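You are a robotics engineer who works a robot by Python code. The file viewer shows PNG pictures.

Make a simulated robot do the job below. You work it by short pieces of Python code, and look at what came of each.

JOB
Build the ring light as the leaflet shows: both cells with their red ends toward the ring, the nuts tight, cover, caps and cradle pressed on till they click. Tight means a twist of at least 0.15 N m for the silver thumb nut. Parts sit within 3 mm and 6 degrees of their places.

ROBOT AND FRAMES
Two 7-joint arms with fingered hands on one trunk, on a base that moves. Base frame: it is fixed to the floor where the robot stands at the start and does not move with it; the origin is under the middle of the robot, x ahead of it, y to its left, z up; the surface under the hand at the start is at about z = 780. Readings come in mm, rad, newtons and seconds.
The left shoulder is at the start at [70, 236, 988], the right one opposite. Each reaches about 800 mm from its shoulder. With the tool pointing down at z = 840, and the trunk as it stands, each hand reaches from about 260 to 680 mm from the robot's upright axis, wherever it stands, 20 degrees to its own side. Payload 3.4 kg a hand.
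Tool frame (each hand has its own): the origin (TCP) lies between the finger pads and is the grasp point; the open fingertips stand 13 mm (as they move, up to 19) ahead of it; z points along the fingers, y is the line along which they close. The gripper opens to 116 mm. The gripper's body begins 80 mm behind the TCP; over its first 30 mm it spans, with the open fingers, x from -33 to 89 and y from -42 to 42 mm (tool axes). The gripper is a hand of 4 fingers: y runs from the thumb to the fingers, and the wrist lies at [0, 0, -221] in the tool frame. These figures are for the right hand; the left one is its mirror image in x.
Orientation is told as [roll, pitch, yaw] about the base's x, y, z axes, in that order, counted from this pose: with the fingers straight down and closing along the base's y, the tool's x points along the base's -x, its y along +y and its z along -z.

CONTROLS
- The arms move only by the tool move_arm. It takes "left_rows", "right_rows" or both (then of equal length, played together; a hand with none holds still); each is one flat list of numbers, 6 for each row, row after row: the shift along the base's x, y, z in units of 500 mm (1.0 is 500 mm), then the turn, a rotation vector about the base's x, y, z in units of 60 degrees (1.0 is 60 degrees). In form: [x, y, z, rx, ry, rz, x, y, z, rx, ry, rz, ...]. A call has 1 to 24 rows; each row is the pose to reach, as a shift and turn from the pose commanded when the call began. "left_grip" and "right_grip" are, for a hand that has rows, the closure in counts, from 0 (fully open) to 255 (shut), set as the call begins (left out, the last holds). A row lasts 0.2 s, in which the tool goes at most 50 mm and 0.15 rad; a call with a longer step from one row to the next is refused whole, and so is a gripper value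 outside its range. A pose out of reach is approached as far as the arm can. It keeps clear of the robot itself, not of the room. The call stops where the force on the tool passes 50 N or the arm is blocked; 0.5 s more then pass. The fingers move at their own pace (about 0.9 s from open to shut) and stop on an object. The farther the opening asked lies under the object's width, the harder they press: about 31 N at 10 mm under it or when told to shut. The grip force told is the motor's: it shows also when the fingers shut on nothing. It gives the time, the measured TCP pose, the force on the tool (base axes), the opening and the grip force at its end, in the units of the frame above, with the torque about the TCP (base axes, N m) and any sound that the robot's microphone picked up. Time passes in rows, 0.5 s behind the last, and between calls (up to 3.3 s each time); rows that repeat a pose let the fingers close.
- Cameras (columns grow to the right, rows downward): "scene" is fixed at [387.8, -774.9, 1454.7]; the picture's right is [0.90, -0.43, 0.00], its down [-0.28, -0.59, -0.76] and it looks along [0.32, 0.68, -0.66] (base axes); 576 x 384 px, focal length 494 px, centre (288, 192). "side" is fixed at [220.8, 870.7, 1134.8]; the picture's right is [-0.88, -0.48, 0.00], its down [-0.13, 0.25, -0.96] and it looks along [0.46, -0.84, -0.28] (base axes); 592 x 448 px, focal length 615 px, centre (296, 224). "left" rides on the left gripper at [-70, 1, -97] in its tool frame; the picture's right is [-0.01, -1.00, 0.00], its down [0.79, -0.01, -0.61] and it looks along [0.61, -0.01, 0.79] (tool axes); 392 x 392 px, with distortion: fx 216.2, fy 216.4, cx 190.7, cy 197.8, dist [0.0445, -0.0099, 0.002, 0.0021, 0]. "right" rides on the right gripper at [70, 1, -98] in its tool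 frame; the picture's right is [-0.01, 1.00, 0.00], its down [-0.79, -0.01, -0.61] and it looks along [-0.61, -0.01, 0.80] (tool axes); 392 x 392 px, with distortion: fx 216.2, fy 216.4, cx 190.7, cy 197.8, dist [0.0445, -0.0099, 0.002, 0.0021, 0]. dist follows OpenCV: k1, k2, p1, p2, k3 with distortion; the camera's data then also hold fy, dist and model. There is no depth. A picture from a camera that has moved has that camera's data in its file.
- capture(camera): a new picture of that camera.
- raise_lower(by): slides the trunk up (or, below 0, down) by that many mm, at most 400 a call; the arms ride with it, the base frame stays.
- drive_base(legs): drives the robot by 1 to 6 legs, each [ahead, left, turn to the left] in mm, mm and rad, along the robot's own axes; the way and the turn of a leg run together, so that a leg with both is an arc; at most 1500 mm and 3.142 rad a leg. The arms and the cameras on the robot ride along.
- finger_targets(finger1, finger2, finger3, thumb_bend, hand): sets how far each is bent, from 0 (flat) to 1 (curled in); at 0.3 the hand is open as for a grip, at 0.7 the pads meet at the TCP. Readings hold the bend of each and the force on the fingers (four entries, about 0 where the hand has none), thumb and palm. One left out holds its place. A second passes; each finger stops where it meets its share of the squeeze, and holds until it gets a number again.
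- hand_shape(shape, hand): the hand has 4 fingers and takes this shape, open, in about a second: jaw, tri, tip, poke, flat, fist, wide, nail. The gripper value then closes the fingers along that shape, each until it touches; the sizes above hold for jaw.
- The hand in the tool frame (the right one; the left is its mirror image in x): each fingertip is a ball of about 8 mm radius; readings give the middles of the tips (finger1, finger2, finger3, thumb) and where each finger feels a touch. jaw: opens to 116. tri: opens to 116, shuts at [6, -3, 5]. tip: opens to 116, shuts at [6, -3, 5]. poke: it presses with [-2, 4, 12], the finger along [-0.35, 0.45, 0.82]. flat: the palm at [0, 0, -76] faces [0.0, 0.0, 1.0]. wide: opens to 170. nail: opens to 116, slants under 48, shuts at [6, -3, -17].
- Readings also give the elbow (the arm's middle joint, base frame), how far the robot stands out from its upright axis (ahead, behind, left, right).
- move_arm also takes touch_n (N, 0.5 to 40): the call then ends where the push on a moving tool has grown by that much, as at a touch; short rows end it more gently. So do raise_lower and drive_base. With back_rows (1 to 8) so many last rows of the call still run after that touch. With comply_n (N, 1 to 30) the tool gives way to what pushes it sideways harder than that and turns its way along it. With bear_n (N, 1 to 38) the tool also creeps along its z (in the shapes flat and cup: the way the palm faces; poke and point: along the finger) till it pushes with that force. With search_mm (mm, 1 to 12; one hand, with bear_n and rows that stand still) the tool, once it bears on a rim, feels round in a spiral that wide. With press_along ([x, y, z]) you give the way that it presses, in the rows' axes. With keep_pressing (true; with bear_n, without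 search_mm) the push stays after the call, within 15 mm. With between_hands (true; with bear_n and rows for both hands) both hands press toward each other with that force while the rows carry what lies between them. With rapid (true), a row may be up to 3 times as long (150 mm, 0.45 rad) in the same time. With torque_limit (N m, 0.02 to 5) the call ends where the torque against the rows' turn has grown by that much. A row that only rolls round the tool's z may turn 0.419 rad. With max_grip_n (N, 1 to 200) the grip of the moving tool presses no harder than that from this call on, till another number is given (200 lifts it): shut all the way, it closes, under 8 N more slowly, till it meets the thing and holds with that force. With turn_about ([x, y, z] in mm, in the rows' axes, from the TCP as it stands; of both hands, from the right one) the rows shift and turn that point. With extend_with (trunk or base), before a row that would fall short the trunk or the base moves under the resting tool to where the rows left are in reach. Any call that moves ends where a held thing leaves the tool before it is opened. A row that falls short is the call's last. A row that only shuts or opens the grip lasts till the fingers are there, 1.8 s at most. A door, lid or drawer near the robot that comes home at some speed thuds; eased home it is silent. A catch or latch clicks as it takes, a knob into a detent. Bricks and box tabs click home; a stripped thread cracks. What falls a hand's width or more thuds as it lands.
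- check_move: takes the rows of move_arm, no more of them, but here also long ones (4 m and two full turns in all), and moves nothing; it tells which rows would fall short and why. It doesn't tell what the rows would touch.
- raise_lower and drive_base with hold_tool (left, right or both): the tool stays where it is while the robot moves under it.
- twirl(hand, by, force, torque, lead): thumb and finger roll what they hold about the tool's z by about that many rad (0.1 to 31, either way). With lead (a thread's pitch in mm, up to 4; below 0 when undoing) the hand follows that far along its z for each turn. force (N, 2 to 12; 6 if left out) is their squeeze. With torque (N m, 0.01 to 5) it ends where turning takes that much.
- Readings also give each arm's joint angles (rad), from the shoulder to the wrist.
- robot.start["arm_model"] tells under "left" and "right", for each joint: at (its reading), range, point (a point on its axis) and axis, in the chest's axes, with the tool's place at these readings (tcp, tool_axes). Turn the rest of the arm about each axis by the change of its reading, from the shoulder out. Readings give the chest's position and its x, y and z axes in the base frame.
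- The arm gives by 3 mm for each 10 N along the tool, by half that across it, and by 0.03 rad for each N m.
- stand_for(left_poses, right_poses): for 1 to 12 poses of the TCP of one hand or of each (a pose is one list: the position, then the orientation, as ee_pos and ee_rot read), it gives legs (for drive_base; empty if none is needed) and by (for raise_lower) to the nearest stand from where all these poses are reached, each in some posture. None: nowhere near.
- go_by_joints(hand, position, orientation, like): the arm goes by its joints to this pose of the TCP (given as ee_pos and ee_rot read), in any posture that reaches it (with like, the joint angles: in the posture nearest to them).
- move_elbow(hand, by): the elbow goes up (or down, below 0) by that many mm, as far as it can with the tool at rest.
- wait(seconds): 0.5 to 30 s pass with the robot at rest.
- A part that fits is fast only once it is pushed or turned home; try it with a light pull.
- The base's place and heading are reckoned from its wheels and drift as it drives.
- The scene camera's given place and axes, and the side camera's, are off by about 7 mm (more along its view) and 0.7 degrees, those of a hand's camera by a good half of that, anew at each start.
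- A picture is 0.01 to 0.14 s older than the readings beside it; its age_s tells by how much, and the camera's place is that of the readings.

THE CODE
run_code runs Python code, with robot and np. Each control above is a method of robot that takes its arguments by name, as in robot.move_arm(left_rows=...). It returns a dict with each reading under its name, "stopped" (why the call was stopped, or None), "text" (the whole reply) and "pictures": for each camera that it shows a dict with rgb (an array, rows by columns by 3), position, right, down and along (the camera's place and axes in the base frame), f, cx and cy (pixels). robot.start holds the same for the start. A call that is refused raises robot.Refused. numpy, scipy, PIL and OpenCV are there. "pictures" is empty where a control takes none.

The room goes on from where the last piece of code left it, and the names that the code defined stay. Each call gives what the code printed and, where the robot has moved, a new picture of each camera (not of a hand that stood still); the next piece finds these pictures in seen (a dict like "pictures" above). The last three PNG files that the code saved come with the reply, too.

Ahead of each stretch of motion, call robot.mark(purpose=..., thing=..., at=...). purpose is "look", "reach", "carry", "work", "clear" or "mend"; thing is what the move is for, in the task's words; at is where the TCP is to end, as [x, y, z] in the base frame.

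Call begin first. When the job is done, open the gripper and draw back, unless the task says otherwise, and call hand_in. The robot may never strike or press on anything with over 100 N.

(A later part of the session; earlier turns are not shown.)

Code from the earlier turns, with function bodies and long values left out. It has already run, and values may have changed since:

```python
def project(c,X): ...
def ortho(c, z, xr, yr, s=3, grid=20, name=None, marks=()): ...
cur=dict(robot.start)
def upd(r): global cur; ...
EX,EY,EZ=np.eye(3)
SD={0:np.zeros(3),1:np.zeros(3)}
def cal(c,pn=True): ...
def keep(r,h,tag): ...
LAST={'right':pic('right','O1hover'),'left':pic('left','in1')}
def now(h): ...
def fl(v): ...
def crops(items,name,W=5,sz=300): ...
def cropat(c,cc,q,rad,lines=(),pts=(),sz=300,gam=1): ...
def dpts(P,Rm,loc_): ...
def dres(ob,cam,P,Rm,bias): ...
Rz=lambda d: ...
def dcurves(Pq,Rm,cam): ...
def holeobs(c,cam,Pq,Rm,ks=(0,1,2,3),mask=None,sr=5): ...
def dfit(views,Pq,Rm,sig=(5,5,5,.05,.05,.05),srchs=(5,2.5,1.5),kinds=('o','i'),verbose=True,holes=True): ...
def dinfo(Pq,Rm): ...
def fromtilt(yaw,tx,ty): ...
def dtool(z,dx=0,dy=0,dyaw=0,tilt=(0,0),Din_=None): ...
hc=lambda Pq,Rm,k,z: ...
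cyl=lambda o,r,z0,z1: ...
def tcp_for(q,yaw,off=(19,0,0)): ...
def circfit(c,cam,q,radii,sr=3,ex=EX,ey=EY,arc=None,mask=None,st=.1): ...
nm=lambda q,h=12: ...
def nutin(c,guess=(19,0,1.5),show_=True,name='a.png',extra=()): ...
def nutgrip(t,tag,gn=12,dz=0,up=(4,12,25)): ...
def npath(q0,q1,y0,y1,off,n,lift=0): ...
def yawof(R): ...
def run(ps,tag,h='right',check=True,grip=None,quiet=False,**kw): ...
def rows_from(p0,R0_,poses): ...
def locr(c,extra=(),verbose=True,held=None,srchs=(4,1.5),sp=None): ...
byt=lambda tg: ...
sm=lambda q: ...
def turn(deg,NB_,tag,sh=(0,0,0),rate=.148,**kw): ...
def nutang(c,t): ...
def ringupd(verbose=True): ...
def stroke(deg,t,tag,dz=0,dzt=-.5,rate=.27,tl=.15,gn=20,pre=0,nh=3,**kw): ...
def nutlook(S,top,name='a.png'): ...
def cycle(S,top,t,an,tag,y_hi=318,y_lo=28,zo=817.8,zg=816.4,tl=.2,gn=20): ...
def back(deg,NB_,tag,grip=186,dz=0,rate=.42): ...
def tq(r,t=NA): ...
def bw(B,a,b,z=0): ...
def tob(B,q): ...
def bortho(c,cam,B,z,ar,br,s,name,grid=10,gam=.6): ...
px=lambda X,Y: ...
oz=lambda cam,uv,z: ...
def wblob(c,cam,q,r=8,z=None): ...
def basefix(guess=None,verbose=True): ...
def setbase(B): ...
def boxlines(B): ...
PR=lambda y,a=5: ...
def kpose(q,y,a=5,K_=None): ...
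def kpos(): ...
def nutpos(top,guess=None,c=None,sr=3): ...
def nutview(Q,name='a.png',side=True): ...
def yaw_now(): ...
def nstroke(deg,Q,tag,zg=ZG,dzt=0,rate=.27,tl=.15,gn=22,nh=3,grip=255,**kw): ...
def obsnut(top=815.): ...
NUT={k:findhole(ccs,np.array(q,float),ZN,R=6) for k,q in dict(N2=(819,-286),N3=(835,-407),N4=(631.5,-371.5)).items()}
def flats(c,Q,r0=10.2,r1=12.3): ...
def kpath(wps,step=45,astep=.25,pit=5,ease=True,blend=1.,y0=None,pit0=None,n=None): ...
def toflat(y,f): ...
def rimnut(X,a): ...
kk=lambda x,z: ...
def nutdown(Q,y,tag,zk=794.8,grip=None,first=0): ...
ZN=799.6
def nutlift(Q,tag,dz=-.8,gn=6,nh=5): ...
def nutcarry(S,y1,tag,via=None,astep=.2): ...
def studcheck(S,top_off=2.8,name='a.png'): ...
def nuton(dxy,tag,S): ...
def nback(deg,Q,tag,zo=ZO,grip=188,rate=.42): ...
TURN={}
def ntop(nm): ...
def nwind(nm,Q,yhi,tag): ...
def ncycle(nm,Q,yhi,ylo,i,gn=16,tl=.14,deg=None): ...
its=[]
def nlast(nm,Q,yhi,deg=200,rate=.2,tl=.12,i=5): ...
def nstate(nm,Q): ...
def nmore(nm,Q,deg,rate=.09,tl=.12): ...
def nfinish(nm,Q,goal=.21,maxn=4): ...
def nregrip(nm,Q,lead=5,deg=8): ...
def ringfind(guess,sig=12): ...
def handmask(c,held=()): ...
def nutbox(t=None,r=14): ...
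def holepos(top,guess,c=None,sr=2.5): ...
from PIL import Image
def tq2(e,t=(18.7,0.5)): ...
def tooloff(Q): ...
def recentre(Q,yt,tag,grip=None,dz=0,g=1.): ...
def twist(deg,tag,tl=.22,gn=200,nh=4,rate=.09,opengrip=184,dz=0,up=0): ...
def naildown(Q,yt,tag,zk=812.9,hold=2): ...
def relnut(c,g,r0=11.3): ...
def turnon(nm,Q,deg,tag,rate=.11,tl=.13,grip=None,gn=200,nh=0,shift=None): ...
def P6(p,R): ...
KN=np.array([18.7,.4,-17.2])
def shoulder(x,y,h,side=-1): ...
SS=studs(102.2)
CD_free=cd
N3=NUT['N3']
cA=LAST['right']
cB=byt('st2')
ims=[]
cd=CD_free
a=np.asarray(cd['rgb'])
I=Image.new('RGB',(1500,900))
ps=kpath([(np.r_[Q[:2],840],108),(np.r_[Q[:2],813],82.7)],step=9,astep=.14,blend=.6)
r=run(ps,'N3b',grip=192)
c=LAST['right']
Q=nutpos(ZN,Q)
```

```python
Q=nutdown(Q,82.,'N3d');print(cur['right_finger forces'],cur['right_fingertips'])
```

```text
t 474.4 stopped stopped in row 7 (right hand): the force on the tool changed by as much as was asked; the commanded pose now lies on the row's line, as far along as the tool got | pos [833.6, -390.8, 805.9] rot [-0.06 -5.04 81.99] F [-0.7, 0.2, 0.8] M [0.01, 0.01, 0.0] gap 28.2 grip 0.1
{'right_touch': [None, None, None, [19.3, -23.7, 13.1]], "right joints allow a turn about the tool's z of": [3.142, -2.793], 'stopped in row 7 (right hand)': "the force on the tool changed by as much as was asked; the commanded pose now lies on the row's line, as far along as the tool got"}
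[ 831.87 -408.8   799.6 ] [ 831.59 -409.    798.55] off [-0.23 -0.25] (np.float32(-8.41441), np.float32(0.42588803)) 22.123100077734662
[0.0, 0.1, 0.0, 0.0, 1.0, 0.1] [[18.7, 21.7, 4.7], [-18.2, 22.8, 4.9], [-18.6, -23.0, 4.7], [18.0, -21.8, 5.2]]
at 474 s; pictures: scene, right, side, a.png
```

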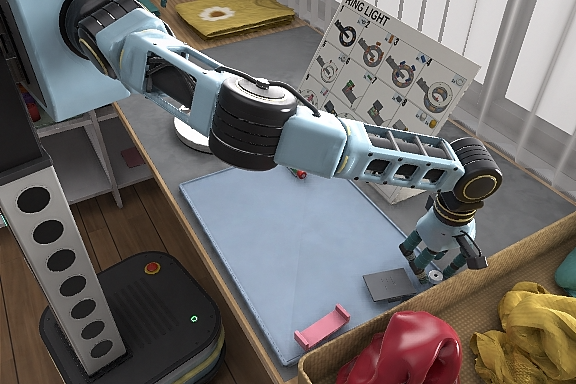

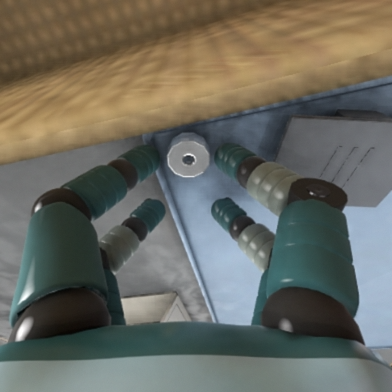

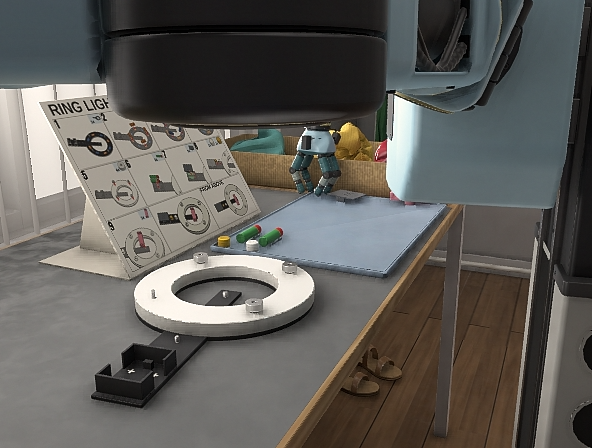

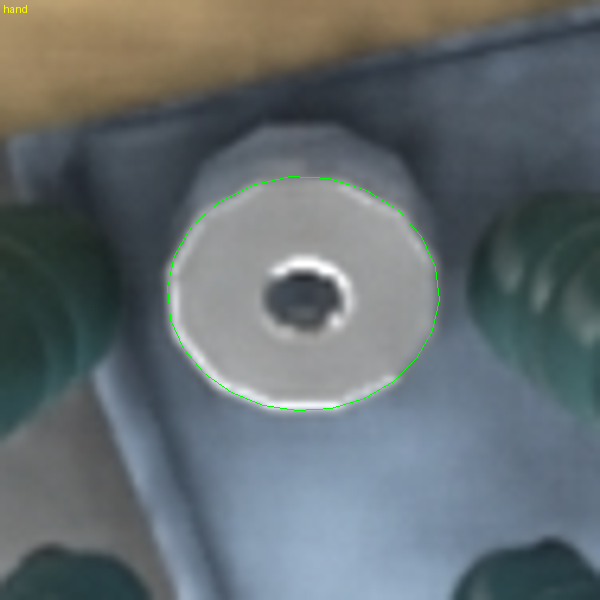

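```python
r=nutlift(Q,'N3l',dz=0)
c=LAST['right'];print(project(cal(c),nutpos(kpos()[2]+2)))
```

```text
t 476.9 stopped None | pos [833.2, -391.3, 824.9] rot [-0.06 -5.04 81.99] F [0.2, 0.2, 0.1] M [-0.01, 0.0, -0.01] gap 13.4 grip 5.9
{'right_touch': [[19.6, 8.5, 4.1], None, None, [17.6, -14.5, 4.2]], "right joints allow a turn about the tool's z of": [3.142, -2.793]}
[5.0, 0.1, 0.0, 0.0, 5.2, 0.1] [[18.7, 15.0, 4.2], [-19.0, 7.1, 3.7], [-18.7, -5.4, 4.0], [18.2, -20.0, 4.3]]
off [ 0.88 -3.65]
[181.76 160.19]
at 477 s; pictures: scene, right, side, a.png
```

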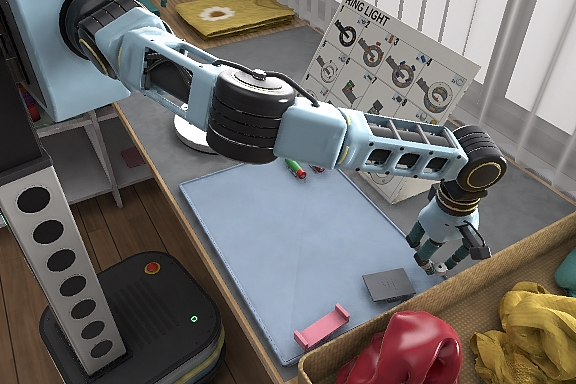

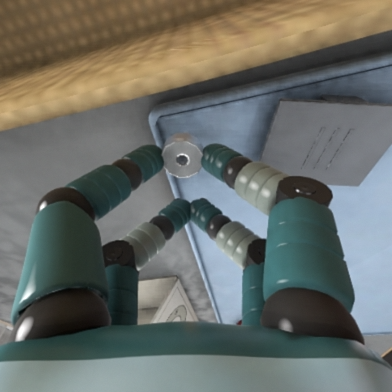

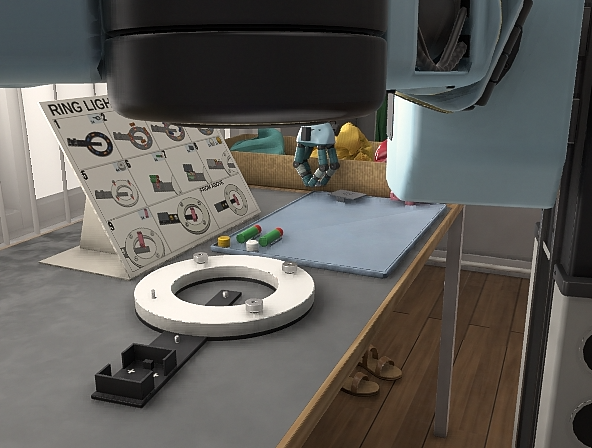

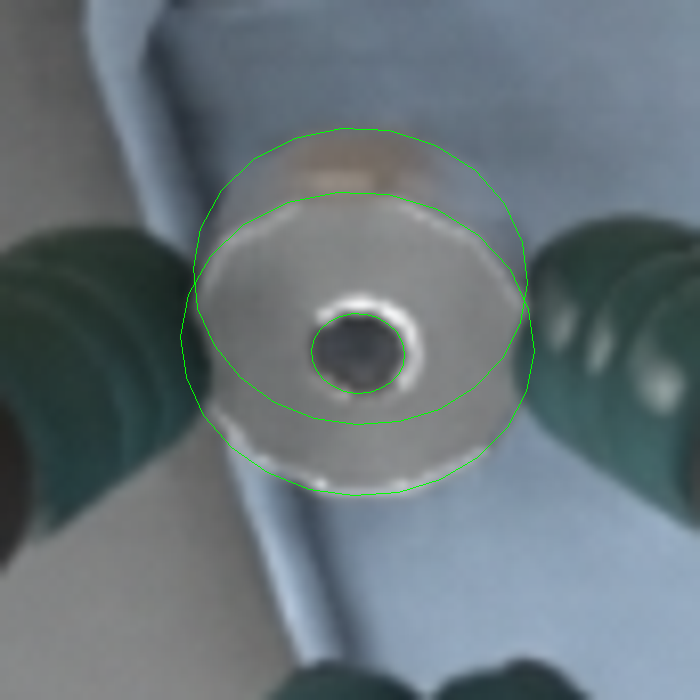

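```python
S=SS[3].copy();print(S)
k=kpos();y0=yaw_now()%360;y1=335
wps=[(np.array([k[0]-12,k[1]+25,858.]),y0+6),(np.array([765,-230,875.]),y0+70),(np.r_[S[:2]+[0,-30],862],y1-10),(np.r_[S[:2],855],y1)]
ps=kpath(wps,step=42,astep=.22,y0=y0,blend=.8);print(len(ps))
robot.mark(purpose='carry',thing='silver thumb nut',at=fl(kpose(np.r_[S[:2],817],y1)[0]))
r=run(ps+[ps[-1]],'N3c',rapid=True)
if r:
    print(r['right_finger forces'],r['right_fingertips']);c=LAST['right'];c['held']=[nutbox((19,-2,0))];locr(c,srchs=(7,4,1.5),sp=3)
    Qh=studcheck(S,top_off=2.)
```

```text
[745.77 278.73 784.89]
22
t 482.7 stopped None | pos [760.3, 268.8, 862.1] rot [ -0.11  -5.1  -24.98] F [0.0, 0.9, -0.7] M [0.0, -0.06, 0.01] gap 13.3 grip 6.0
{'right_touch': [[19.1, 9.3, 4.0], None, None, [18.0, -13.5, 4.0]], "right joints allow a turn about the tool's z of": [5.76, -0.349]}
[5.4, 0.1, 0.0, 0.1, 5.4, 0.1] [[20.4, 13.6, 4.5], [-19.0, 7.1, 3.7], [-18.7, -5.4, 4.0], [18.2, -19.1, 4.5]]
N3c 40 rms 0.20 [ 0.49  0.99 -0.18 -0.   -0.01  0.  ] bias 0.06
K [746.67 278.23 855.33] nut [744.92 275.48 857.33] nut-stud [-0.85 -3.25] tool x,y [-0.9   0.42] [0.42 0.91]
at 483 s; pictures: scene, right, side, a.png
```

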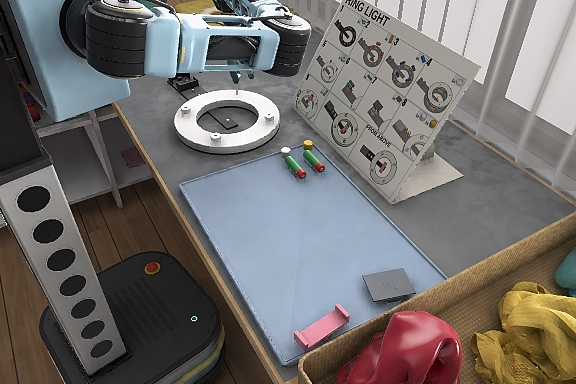

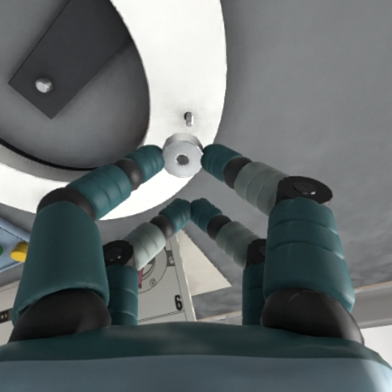

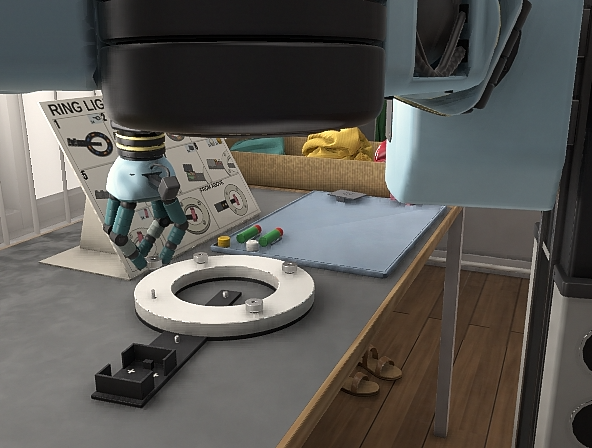

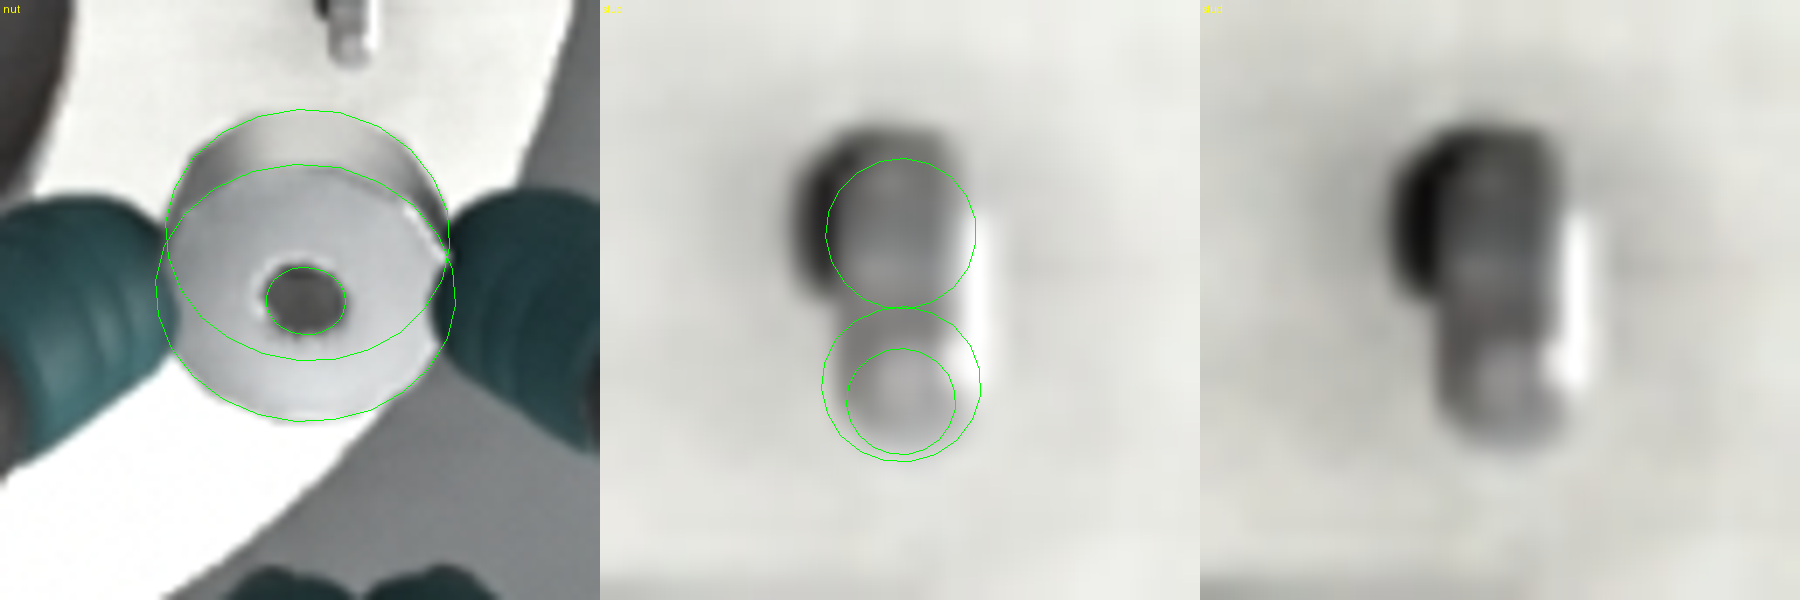

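```python
S=S+np.array([-.2,.2,0])
p,R=now('right');k=kpos();d=np.r_[(S-Qh)[:2],0.];ps=[(p+d+EZ*(z-k[2]),R) for z in(849,843,838,833,829,826,824,822,820,818,816.5,815,813.8)]
r=run(ps,'N3o',touch_n=3);c=LAST['right'];c['held']=[nutbox((19,-2,0))];locr(c);print('K',kpos(),r['right_finger forces'],r['right_fingertips'])
Q=nutpos(818.4,np.r_[S[:2],0]);print(Q,tooloff(Q));nutview(Q)
```

```text
t 485.9 stopped stopped in row 13 (right hand): the force on the tool changed by as much as was asked; the commanded pose now lies on the row's line, as far along as the tool got | pos [761.0, 271.5, 823.0] rot [ -0.11  -4.98 -24.92] F [0.2, 0.3, 0.6] M [-0.05, 0.0, 0.01] gap 13.5 grip 6.4
{'right_touch': [[18.8, 9.1, 4.1], None, None, [17.3, -14.7, 4.4]], "right joints allow a turn about the tool's z of": [5.934, -0.349], 'stopped in row 13 (right hand)': "the force on the tool changed by as much as was asked; the commanded pose now lies on the row's line, as far along as the tool got"}
N3o 32 rms 0.18 [ 1.71  1.47  0.45  0.   -0.01  0.  ] bias 0.05
K [748.   281.98 815.56] [6.0, 0.0, 0.0, 0.0, 6.2, 0.0] [[20.4, 13.6, 4.5], [-19.0, 7.1, 3.7], [-18.7, -5.4, 4.0], [18.3, -18.8, 4.7]]
[745.94 279.31 818.4 ] [ 0.73 -3.3 ]
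at 486 s; pictures: scene, right, side, a.png
```

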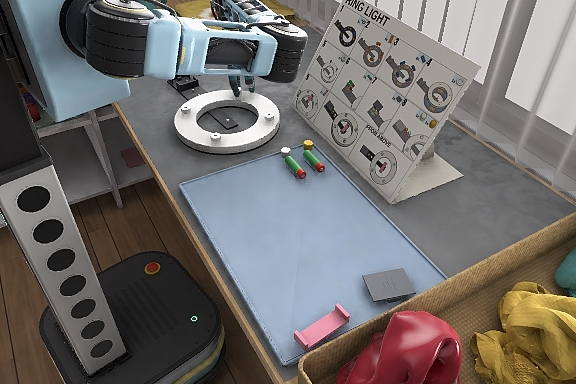

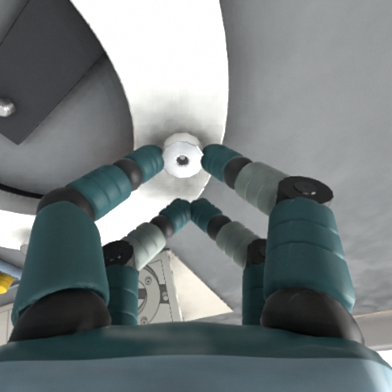

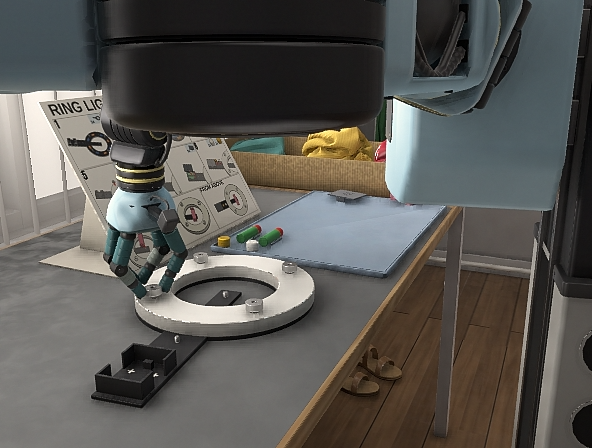

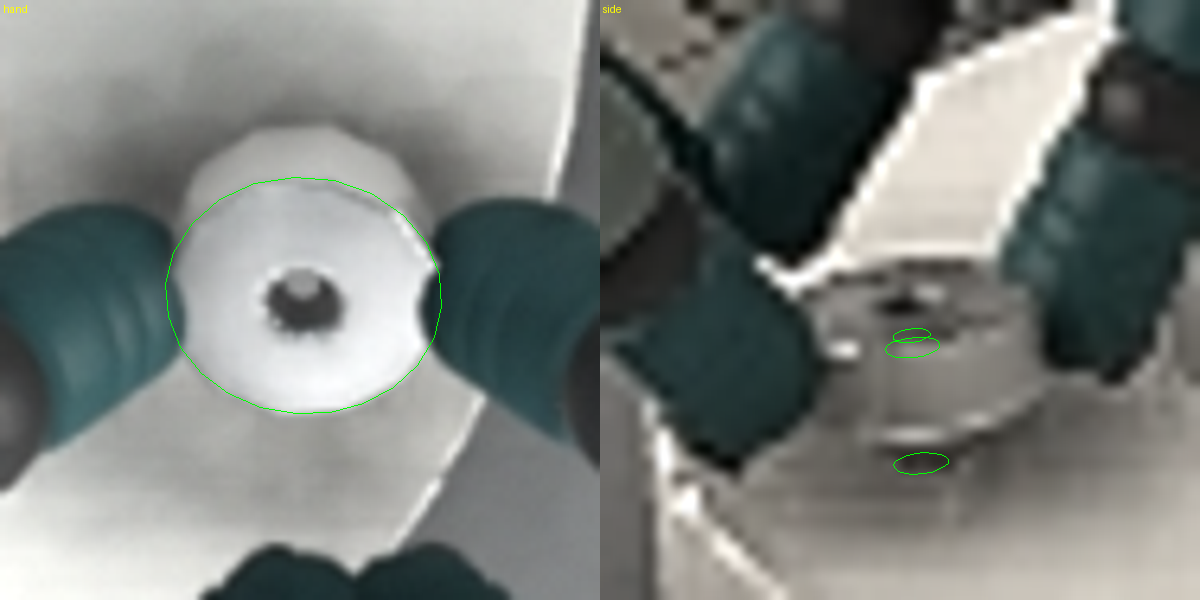

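```python
SD[2]=np.array([1.0,1.2,0.]);locr(c);Q=nutpos(818.4,Q);print(Q,tooloff(Q))
robot.mark(purpose='work',thing='silver thumb nut',at=fl(kpose(np.r_[Q[:2],814],15)[0]));y1=yaw_now()
r=nstroke(-320,Q,'N3t0',zg=kpos()[2]-.7,dzt=-.6,gn=10,nh=1,rate=.27);TURN['N3']=(y1-yaw_now())%360
Q=nstate('N3',Q)
```

```text
N3o 32 rms 0.19 [ 0.73  0.28  0.45  0.   -0.    0.  ] bias 0.05
[745.94 279.31 818.4 ] [ 0.75 -3.3 ]
t 491.0 stopped None | pos [760.8, 285.0, 822.2] rot [ 0.11 -4.98 14.55] F [0.5, 5.3, 0.8] M [0.05, -0.03, -0.04] gap 13.0 grip 9.7
N3t0 18 rms 0.17 [ 0.66 -1.45 -0.4  -0.01 -0.    0.  ] bias 0.05
K [745.63 281.23 814.85] yaw 14.6 torque about stud 0.055 [[17.5, 10.2, 3.9], None, None, [19.2, -12.7, 4.3]] [11.3, 0.0, 0.0, 0.0, 6.5, 0.1] [[0.524, -5.934]] left F [-1.2, -1.0, 0.4] [-0.03, 0.02, -0.02]
  turned 320.4027627071607 off [ 0.43 -2.05] flat -12.1 yaw 14.6 [[19.1, 15.1, 3.6], [-19.0, 7.1, 3.7], [-18.2, -4.2, 3.6], [18.5, -18.1, 3.8]]
at 491 s; pictures: scene, right, side, a.png
```

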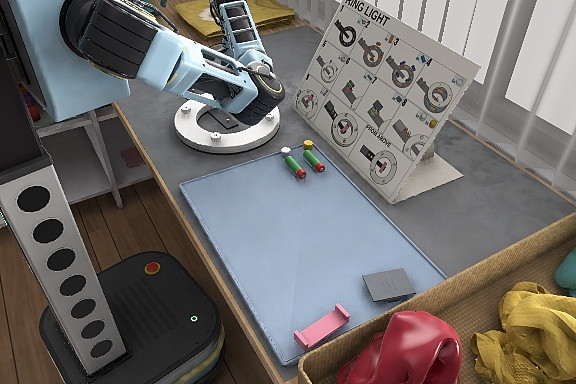

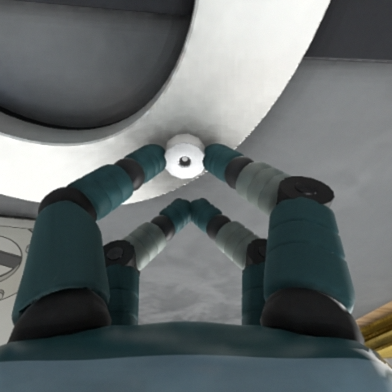

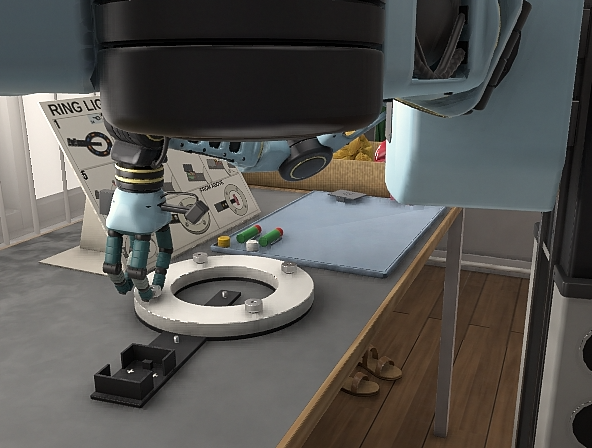

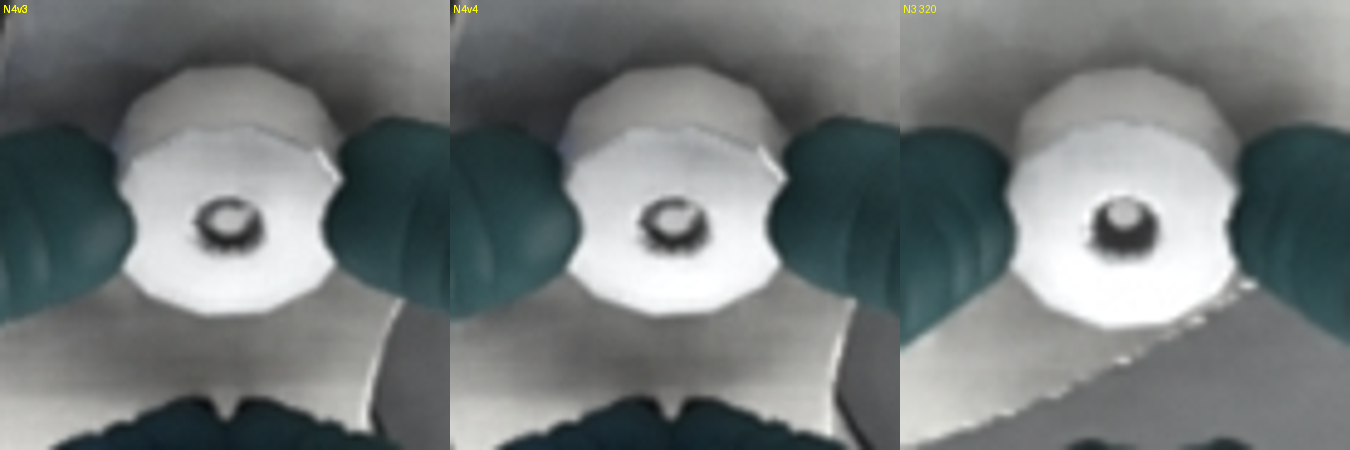

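```python
robot.mark(purpose='work',thing='silver thumb nut',at=fl(kpose(np.r_[Q[:2],814.5],349,K_=KN)[0]))
r=nback(349-yaw_now()%360,Q,'N3b1',zo=820.5,grip=180)
r=upd(robot.hand_shape(shape='nail',hand='right'));K=KN.copy();c=keep(r,'right','N3s');c['held']=[nutbox((19,0,4))];locr(c)
Q=nutpos(817.7,Q);print(Q,flats(c,Q),kpos(),yaw_now())
Q=naildown(Q,349,'N3n',zk=814.7,hold=3)
```

```text
t 494.6 stopped None | pos [761.1, 276.0, 826.8] rot [ -0.4   -5.16 -10.77] F [0.0, 0.5, 0.9] M [0.01, -0.01, -0.03] gap 34.7 grip 0.1
K [746.97 281.53 819.9 ] None [6.283, 0.0]
N3s 48 rms 0.30 [ 0.81  0.1   0.07 -0.01 -0.02  0.  ] bias 0.10
[746.94 278.81 817.7 ] (np.float32(-11.493764), np.float32(0.2861894)) [745.23 281.82 841.54] -10.990579441167121
N3n 32 rms 0.17 [ 0.52  0.56 -0.44 -0.   -0.01  0.  ] bias 0.05
off tool [ 0.03 -0.47] flat (np.float32(-12.70623), np.float32(0.39077184)) yaw -10.9 Kz 814.5 [-0.8, 1.0, -0.2] 31.7 [[19.4, 24.3, -17.8], [-18.2, 24.0, -16.7], [-18.9, -23.9, -18.1], [18.8, -24.4, -17.5]]
at 498 s; pictures: scene, right, side, a.png
```

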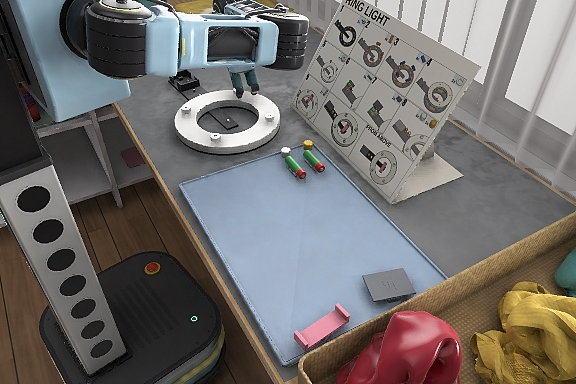

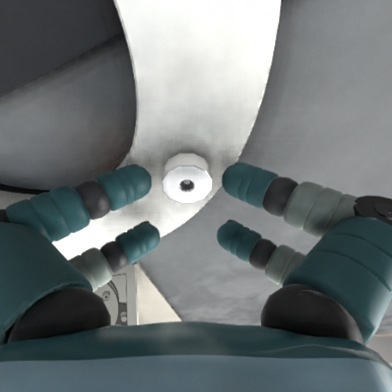

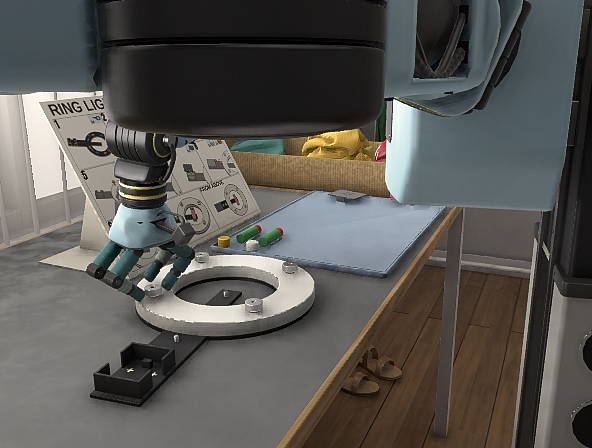

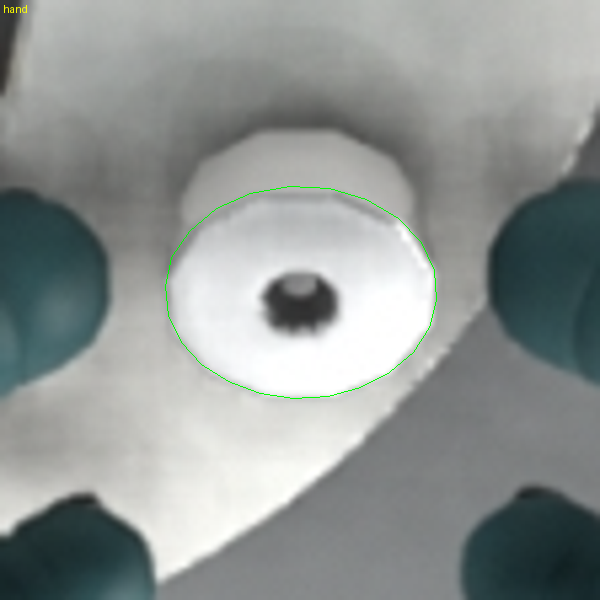

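```python
K=np.array([18.6,.7,-17.2])
def stroke2(nm,Q,deg,tag,gn=22,tl=.14,rate=.28,nh=3):
    zg=max(812.4,ntop(nm)-3.);y1=yaw_now()
    robot.mark(purpose='work',thing='silver thumb nut',at=fl(kpose(np.r_[Q[:2],zg],y1-deg)[0]))
    r=nstroke(-deg,Q,tag,zg=zg,dzt=max(-.7*deg/320,812.4-zg),rate=rate,tl=tl,gn=gn,nh=nh);TURN[nm]+=(y1-yaw_now())%360
    Q=nutpos(ntop(nm),Q);c=LAST['right'];print('  total',TURN[nm],'off',tooloff(Q),'flat',flats(c,Q),'px',project(cal(c),Q),r['right_fingertips']);its.append((cropat(c,cal(c),Q,18,[],sz=450),tag));crops(its[-3:],'a.png',3,450)
    ok=not r['stopped'] and len([x for x in r.get('right_touch',[]) if x])==2 and np.linalg.norm(tooloff(Q))<2.5
    return ok,Q
def wind2(nm,Q,ymax,tag,lead=3):
    f=float(flats(LAST['right'],Q)[0]);y=yaw_now()%360;yt=f+lead+30*np.floor((ymax-f-lead)/30);zg=max(812.4,ntop(nm)-3.)
    robot.mark(purpose='work',thing='silver thumb nut',at=fl(kpose(np.r_[Q[:2],zg],yt)[0]))
    r=nback(yt-y,Q,tag,zo=zg+.6,grip=184);Q=nutpos(ntop(nm),Q);c=LAST['right'];print('  off',tooloff(Q),'flat',flats(c,Q),'yaw %.1f'%yaw_now(),'px',project(cal(c),Q));return r,Q
ok,Q=stroke2('N3',Q,320,'N3t1')
```

```text
t 503.7 stopped None | pos [760.8, 285.4, 799.0] rot [ 0.23 -4.98 28.93] F [-3.1, -0.6, -0.3] M [-0.01, -0.08, -0.03] gap 11.4 grip 21.8
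N3t1 11 rms 0.18 [-1.07  0.54 -0.11  0.    0.01 -0.  ] bias 0.06
K [745.41 277.53 813.89] yaw 29.0 torque about stud -0.014 [[17.8, 12.0, -17.5], None, None, [17.8, -9.3, -19.2]] [20.0, 0.1, 0.1, 0.1, 18.2, 0.1] [[0.873, -5.585]] left F [0.2, 0.3, 0.2] [0.01, -0.03, 0.04]
  total 640.4995776575345 off [-2.22  0.09] flat (np.float32(6.0175443), np.float32(0.5529181)) px [188.74 188.48] [[18.7, 16.9, -17.8], [-19.7, 5.1, -19.5], [-18.9, -5.1, -20.0], [18.7, -14.5, -19.1]]
at 504 s; pictures: scene, right, side, a.png
```

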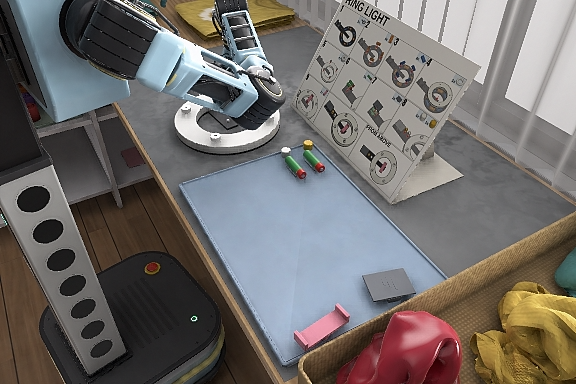

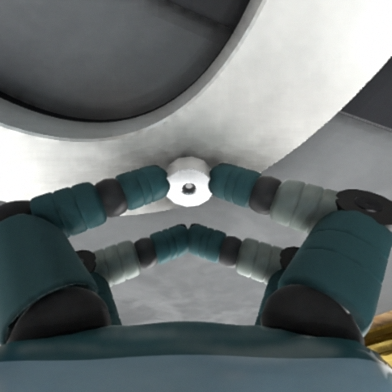

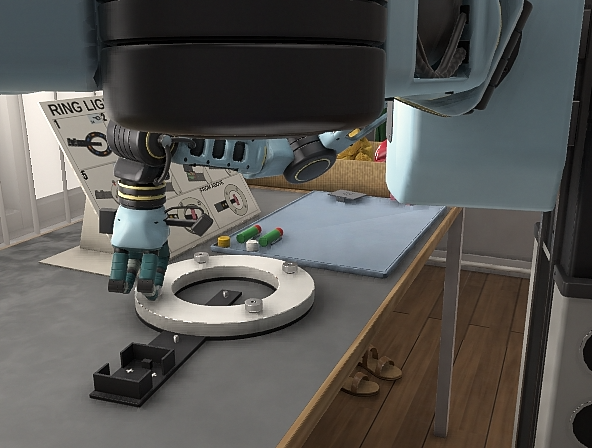

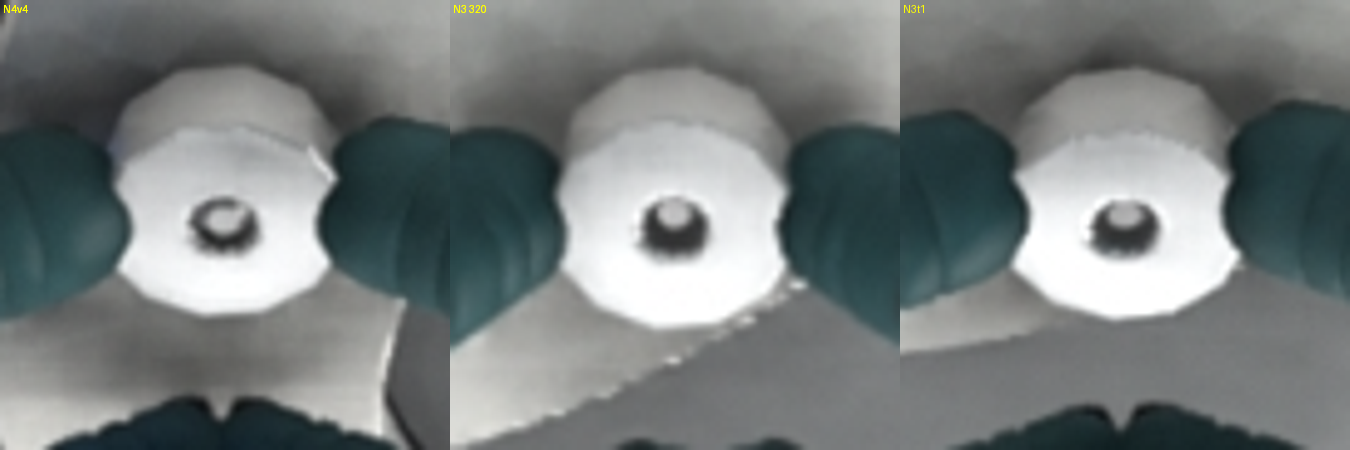

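```python
def biased(Q,b=.7):
    return Q-now('right')[1][:,0]*[b,b,0]
r,Q=wind2('N3',Q,351,'N3b2')
if not r.get('right_touch') and np.linalg.norm(tooloff(Q))<3.5:
    ok,Q=stroke2('N3',biased(Q),min(320,yaw_now()%360-5),'N3t2',gn=26)
```

```text
t 508.1 stopped None | pos [762.8, 270.9, 800.4] rot [  0.06  -5.16 -20.63] F [-0.2, 0.2, 0.4] M [0.0, 0.02, 0.0] gap 31.9 grip 0.0
K [746.6  279.28 815.09] None [6.283, -0.175]
  off [-0.09 -0.33] flat (np.float32(5.9496818), np.float32(0.44395444)) yaw -20.5 px [187.68 183.2 ]
t 513.4 stopped None | pos [763.8, 284.3, 798.8] rot [ 0.23 -4.81 19.08] F [-0.8, 0.3, 0.1] M [0.02, -0.03, 0.0] gap 11.8 grip 14.0
N3t2 15 rms 0.16 [-0.76 -0.54 -0.21 -0.    0.   -0.  ] bias 0.06
K [745.09 278.73 812.07] yaw 19.2 torque about stud 0.010 [[18.2, 11.4, -18.6], None, None, [16.8, -10.5, -19.9]] [20.5, 0.1, 0.1, 0.0, 19.1, 0.1] [[0.698, -5.76]] left F [0.0, -0.4, 0.0] [0.01, -0.01, -0.02]
  total 960.7390212938358 off [-2.03 -0.62] flat (np.float32(-12.5926895), np.float32(0.55650216)) px [187.16 189.76] [[19.5, 16.5, -18.6], [-18.6, 5.1, -19.7], [-19.7, -4.4, -20.0], [19.1, -16.3, -19.7]]
at 513 s; pictures: scene, right, side, a.png
```

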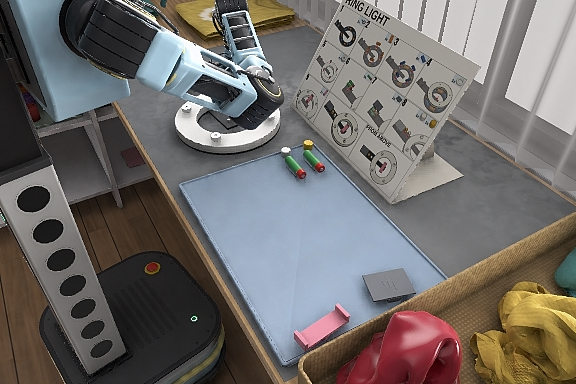

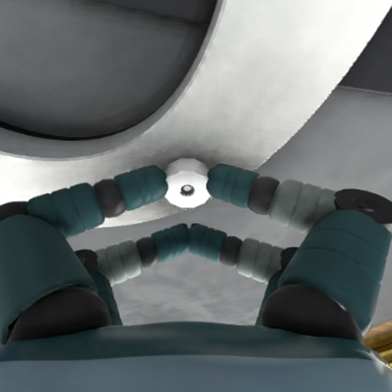

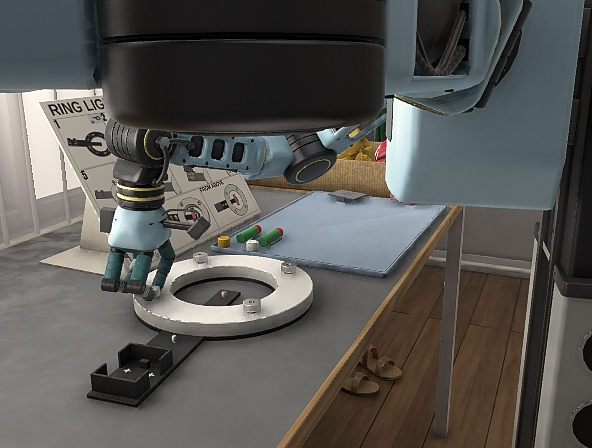

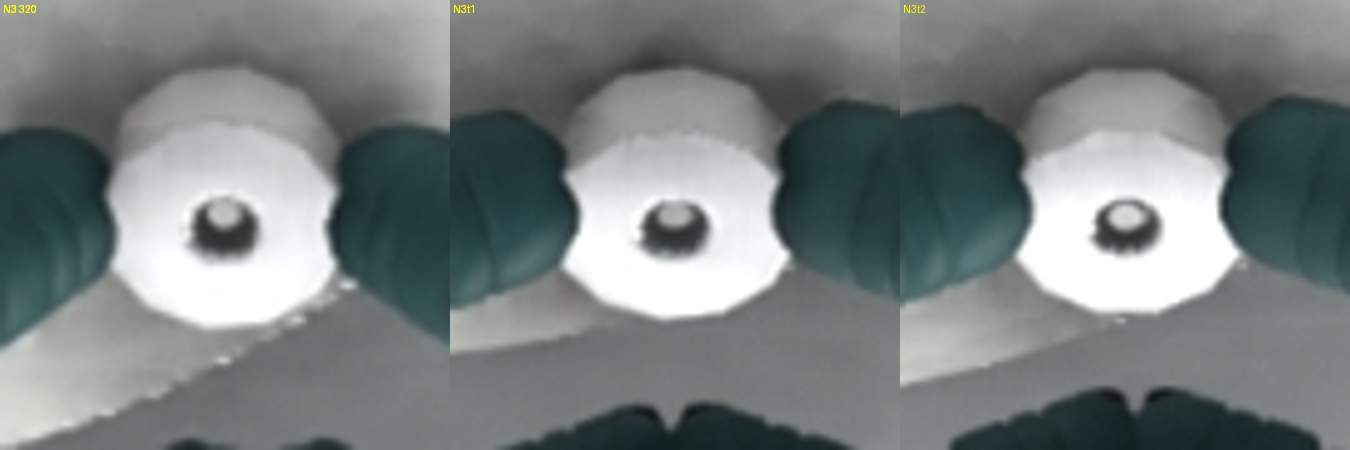

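```python
def stroke3(nm,Q,rates,tag,gn=28,tl=.13,nh=3,grip=True,comp=1.4):
    p,R=now('right');k=kpos();zg=max(812.5,ntop(nm)-3.);y1=yaw_now();ang=-np.cumsum(rates)
    sh=np.r_[(Q[:2]-k[:2])*.8,zg-k[2]] if grip else np.zeros(3);dzt=max(-.8*abs(ang[-1])/6.283,812.5-zg)
    robot.mark(purpose='work',thing='silver thumb nut',at=fl(kpose(np.r_[Q[:2],zg],y1+np.degrees(ang[-1]))[0]))
    rows=(list(sh/500)+[0,0,0])*nh;ex=R[:,0]*[1,1,0]
    for i,a in enumerate(ang):
        v=min(rates[i],rates[i+1] if i+1<len(rates) else 0)/.28
        rows+=list((sh+EZ*dzt*a/ang[-1]-Rz(np.degrees(a))@ex*comp*v*v)/500)+[0,0,a/np.radians(60)]
    kw=dict(right_grip=255,max_grip_n=gn) if grip else {}
    r=upd(robot.move_arm(right_rows=[float(x) for x in rows],turn_about=[float(x) for x in R@K],torque_limit=tl,rapid=bool(max(rates)>.14),**kw));c=keep(r,'right',tag);TURN[nm]+=(y1-yaw_now()+5)%360-5
    print('stopped',r['stopped'],'| total %.0f yaw %.1f'%(TURN[nm],yaw_now()),'tq %.3f'%tq(r,K),'F',r['right_contact_force'],'M',r['right_moment'],r['right_finger forces'],r['right_fingertips'],r.get('right_touch'),[v for k_,v in r.items() if 'sound' in k_ or 'hear' in k_ or 'allow' in k_])
    c['held']=[nutbox()];locr(c,verbose=False);Qn=nutpos(ntop(nm),Q);print('  off',tooloff(Qn),'flat',flats(c,Qn),'Kz %.1f'%kpos()[2],'px',project(cal(c),Qn));its.append((cropat(c,cal(c),Qn,18,[],sz=450),tag));crops(its[-3:],'a.png',3,450);return r,Qn
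r,Q=wind2('N3',Q,351,'N3b3')
if not r.get('right_touch') and np.linalg.norm(tooloff(Q))<3.5:
    rates=[.14]+[.27]*14+[.22,.16,.13,.13,.13,.13];print(np.degrees(sum(rates)))
    r,Q=stroke3('N3',biased(Q,.5),rates,'N3t3')
```

```text
t 517.1 stopped None | pos [764.1, 273.9, 799.8] rot [-0.06 -5.16 -9.28] F [-0.3, -0.1, 0.3] M [-0.02, 0.02, 0.01] gap 31.8 grip 0.3
K [745.75 278.66 814.74] None [6.283, 0.0]
  off [-1.47  0.14] flat (np.float32(-11.677077), np.float32(0.3747414)) yaw -9.2 px [188.79 185.04]
276.1656572530568
stopped None | total 1237 yaw 74.2 tq 0.033 F [-0.6, -1.3, -0.4] M [0.08, 0.04, 0.03] [25.3, 0.0, 0.0, 0.0, 25.7, 0.0] [[19.4, 17.7, -17.5], [-19.3, 4.9, -19.9], [-19.0, -5.4, -19.3], [19.5, -14.9, -18.5]] [[19.1, 12.9, -18.3], None, None, [17.8, -10.3, -19.2]] [[1.571, -4.887]]
  off [1.23 0.23] flat (np.float32(0.76142484), np.float32(0.23657715)) Kz 811.7 px [188.95 183.74]
at 522 s; pictures: scene, right, side, a.png
```

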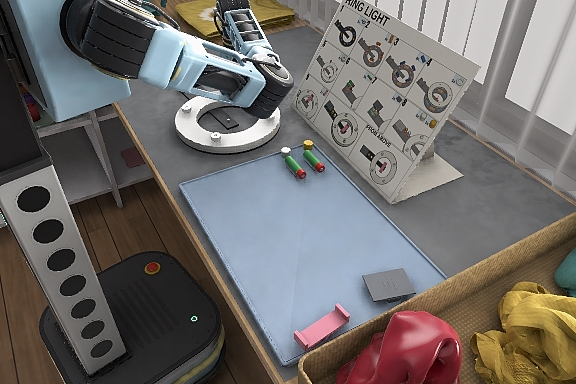

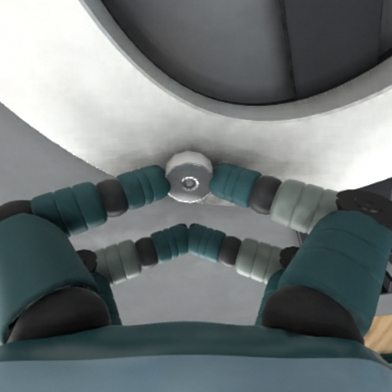

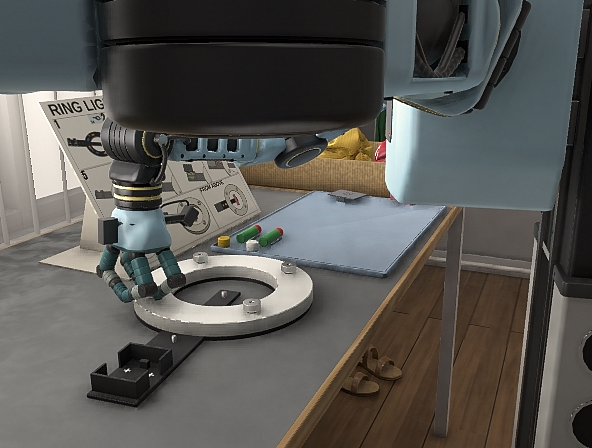

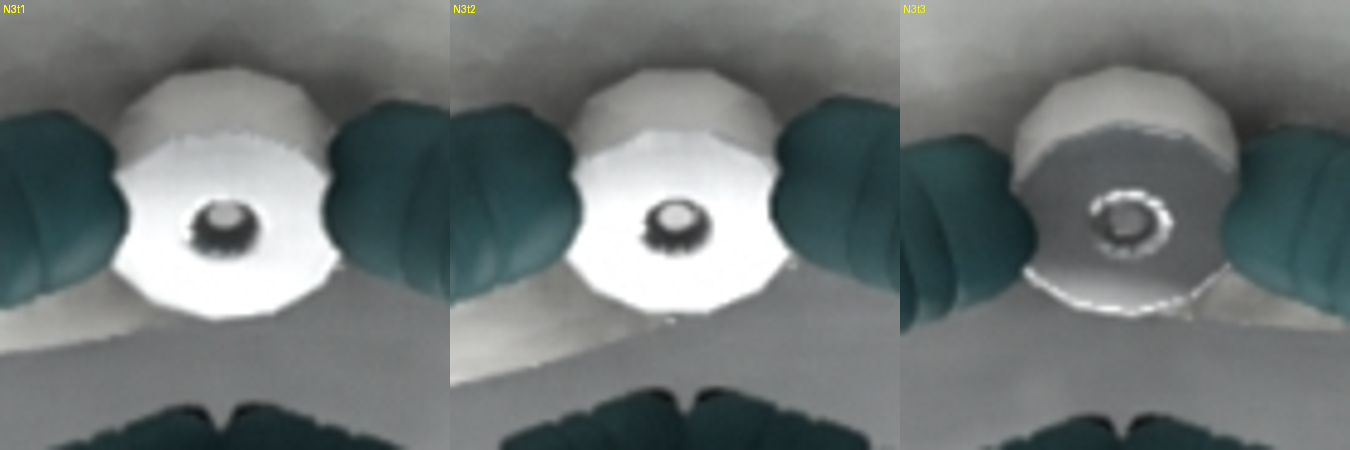

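```python
r,Q=stroke3('N3',Q,[.12]*11+[.06],'N3t4',nh=0,grip=False,tl=.13)
```

```text
stopped stopped in row 8 (right hand): the torque grew by the amount asked; the commanded pose is now the measured one | total 1287 yaw 24.1 tq 0.073 F [0.6, -1.3, 0.3] M [0.08, 0.04, 0.1] [25.0, 0.1, 0.0, 0.1, 26.3, 0.0] [[19.4, 17.7, -17.5], [-19.3, 4.9, -19.9], [-19.0, -5.4, -19.3], [19.5, -14.9, -18.5]] [[17.6, 12.6, -18.0], None, None, [19.3, -10.1, -18.5]] [[0.698, -5.76]]
  off [1.04 0.21] flat (np.float32(13.059574), np.float32(0.49175212)) Kz 811.7 px [188.87 183.89]
at 525 s; pictures: scene, right, side, a.png
```

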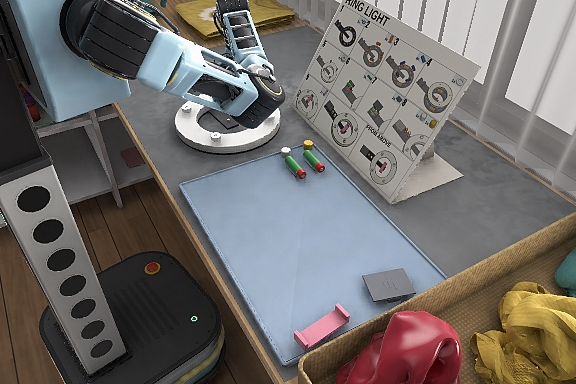

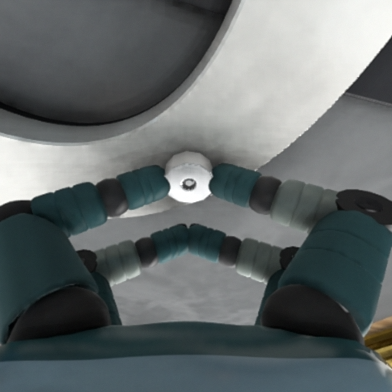

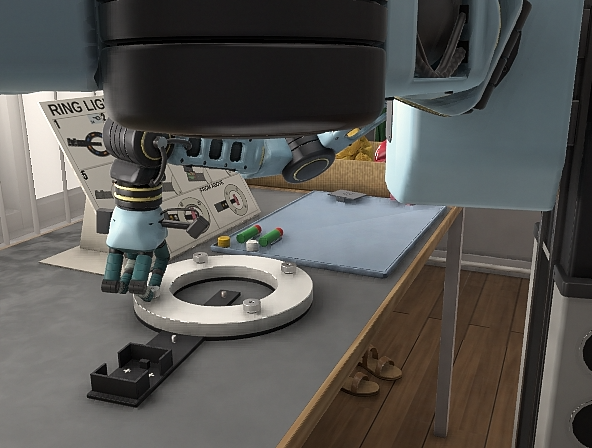

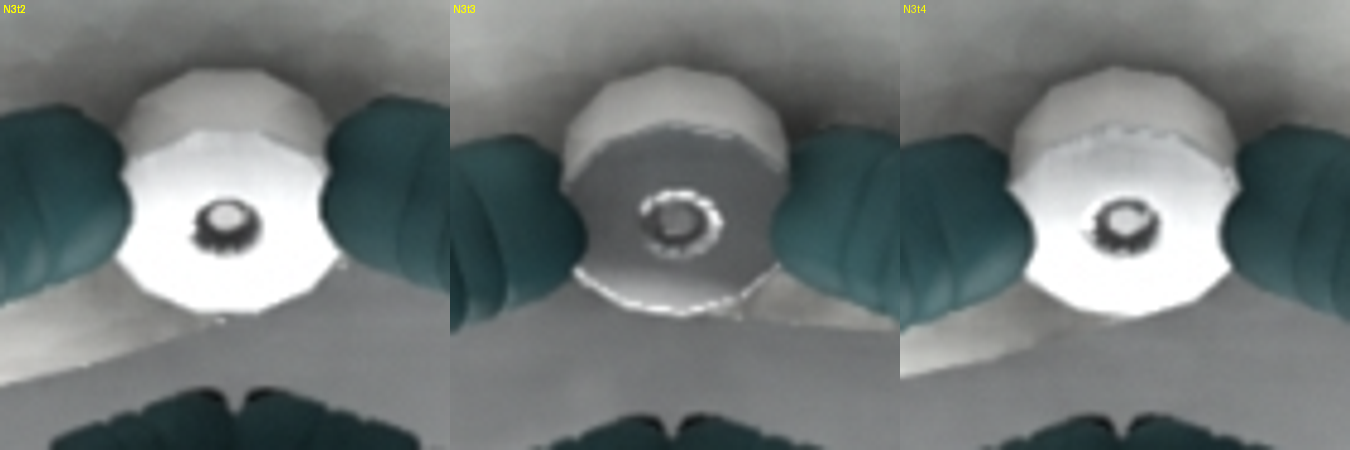

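```python
r,Q=turnon('N3',Q,14,'N3t5',rate=.06,tl=.19,grip=True,gn=200,nh=1)
```

```text
stopped None | total 1301 yaw 10.6 tq 0.169 F [0.0, -2.8, 0.2] M [0.05, 0.0, 0.22] [27.6, 0.1, 0.1, 0.1, 30.3, 0.0] [[19.4, 17.7, -17.5], [-19.3, 4.9, -19.9], [-19.0, -5.4, -19.3], [18.5, -14.5, -18.4]] [[0.524, -5.934]]
  off [1.04 0.07] flat (np.float32(2.869954), np.float32(0.49144116)) Kz 811.7 px [188.56 183.78]
at 527 s; pictures: scene, right, side, a.png
```

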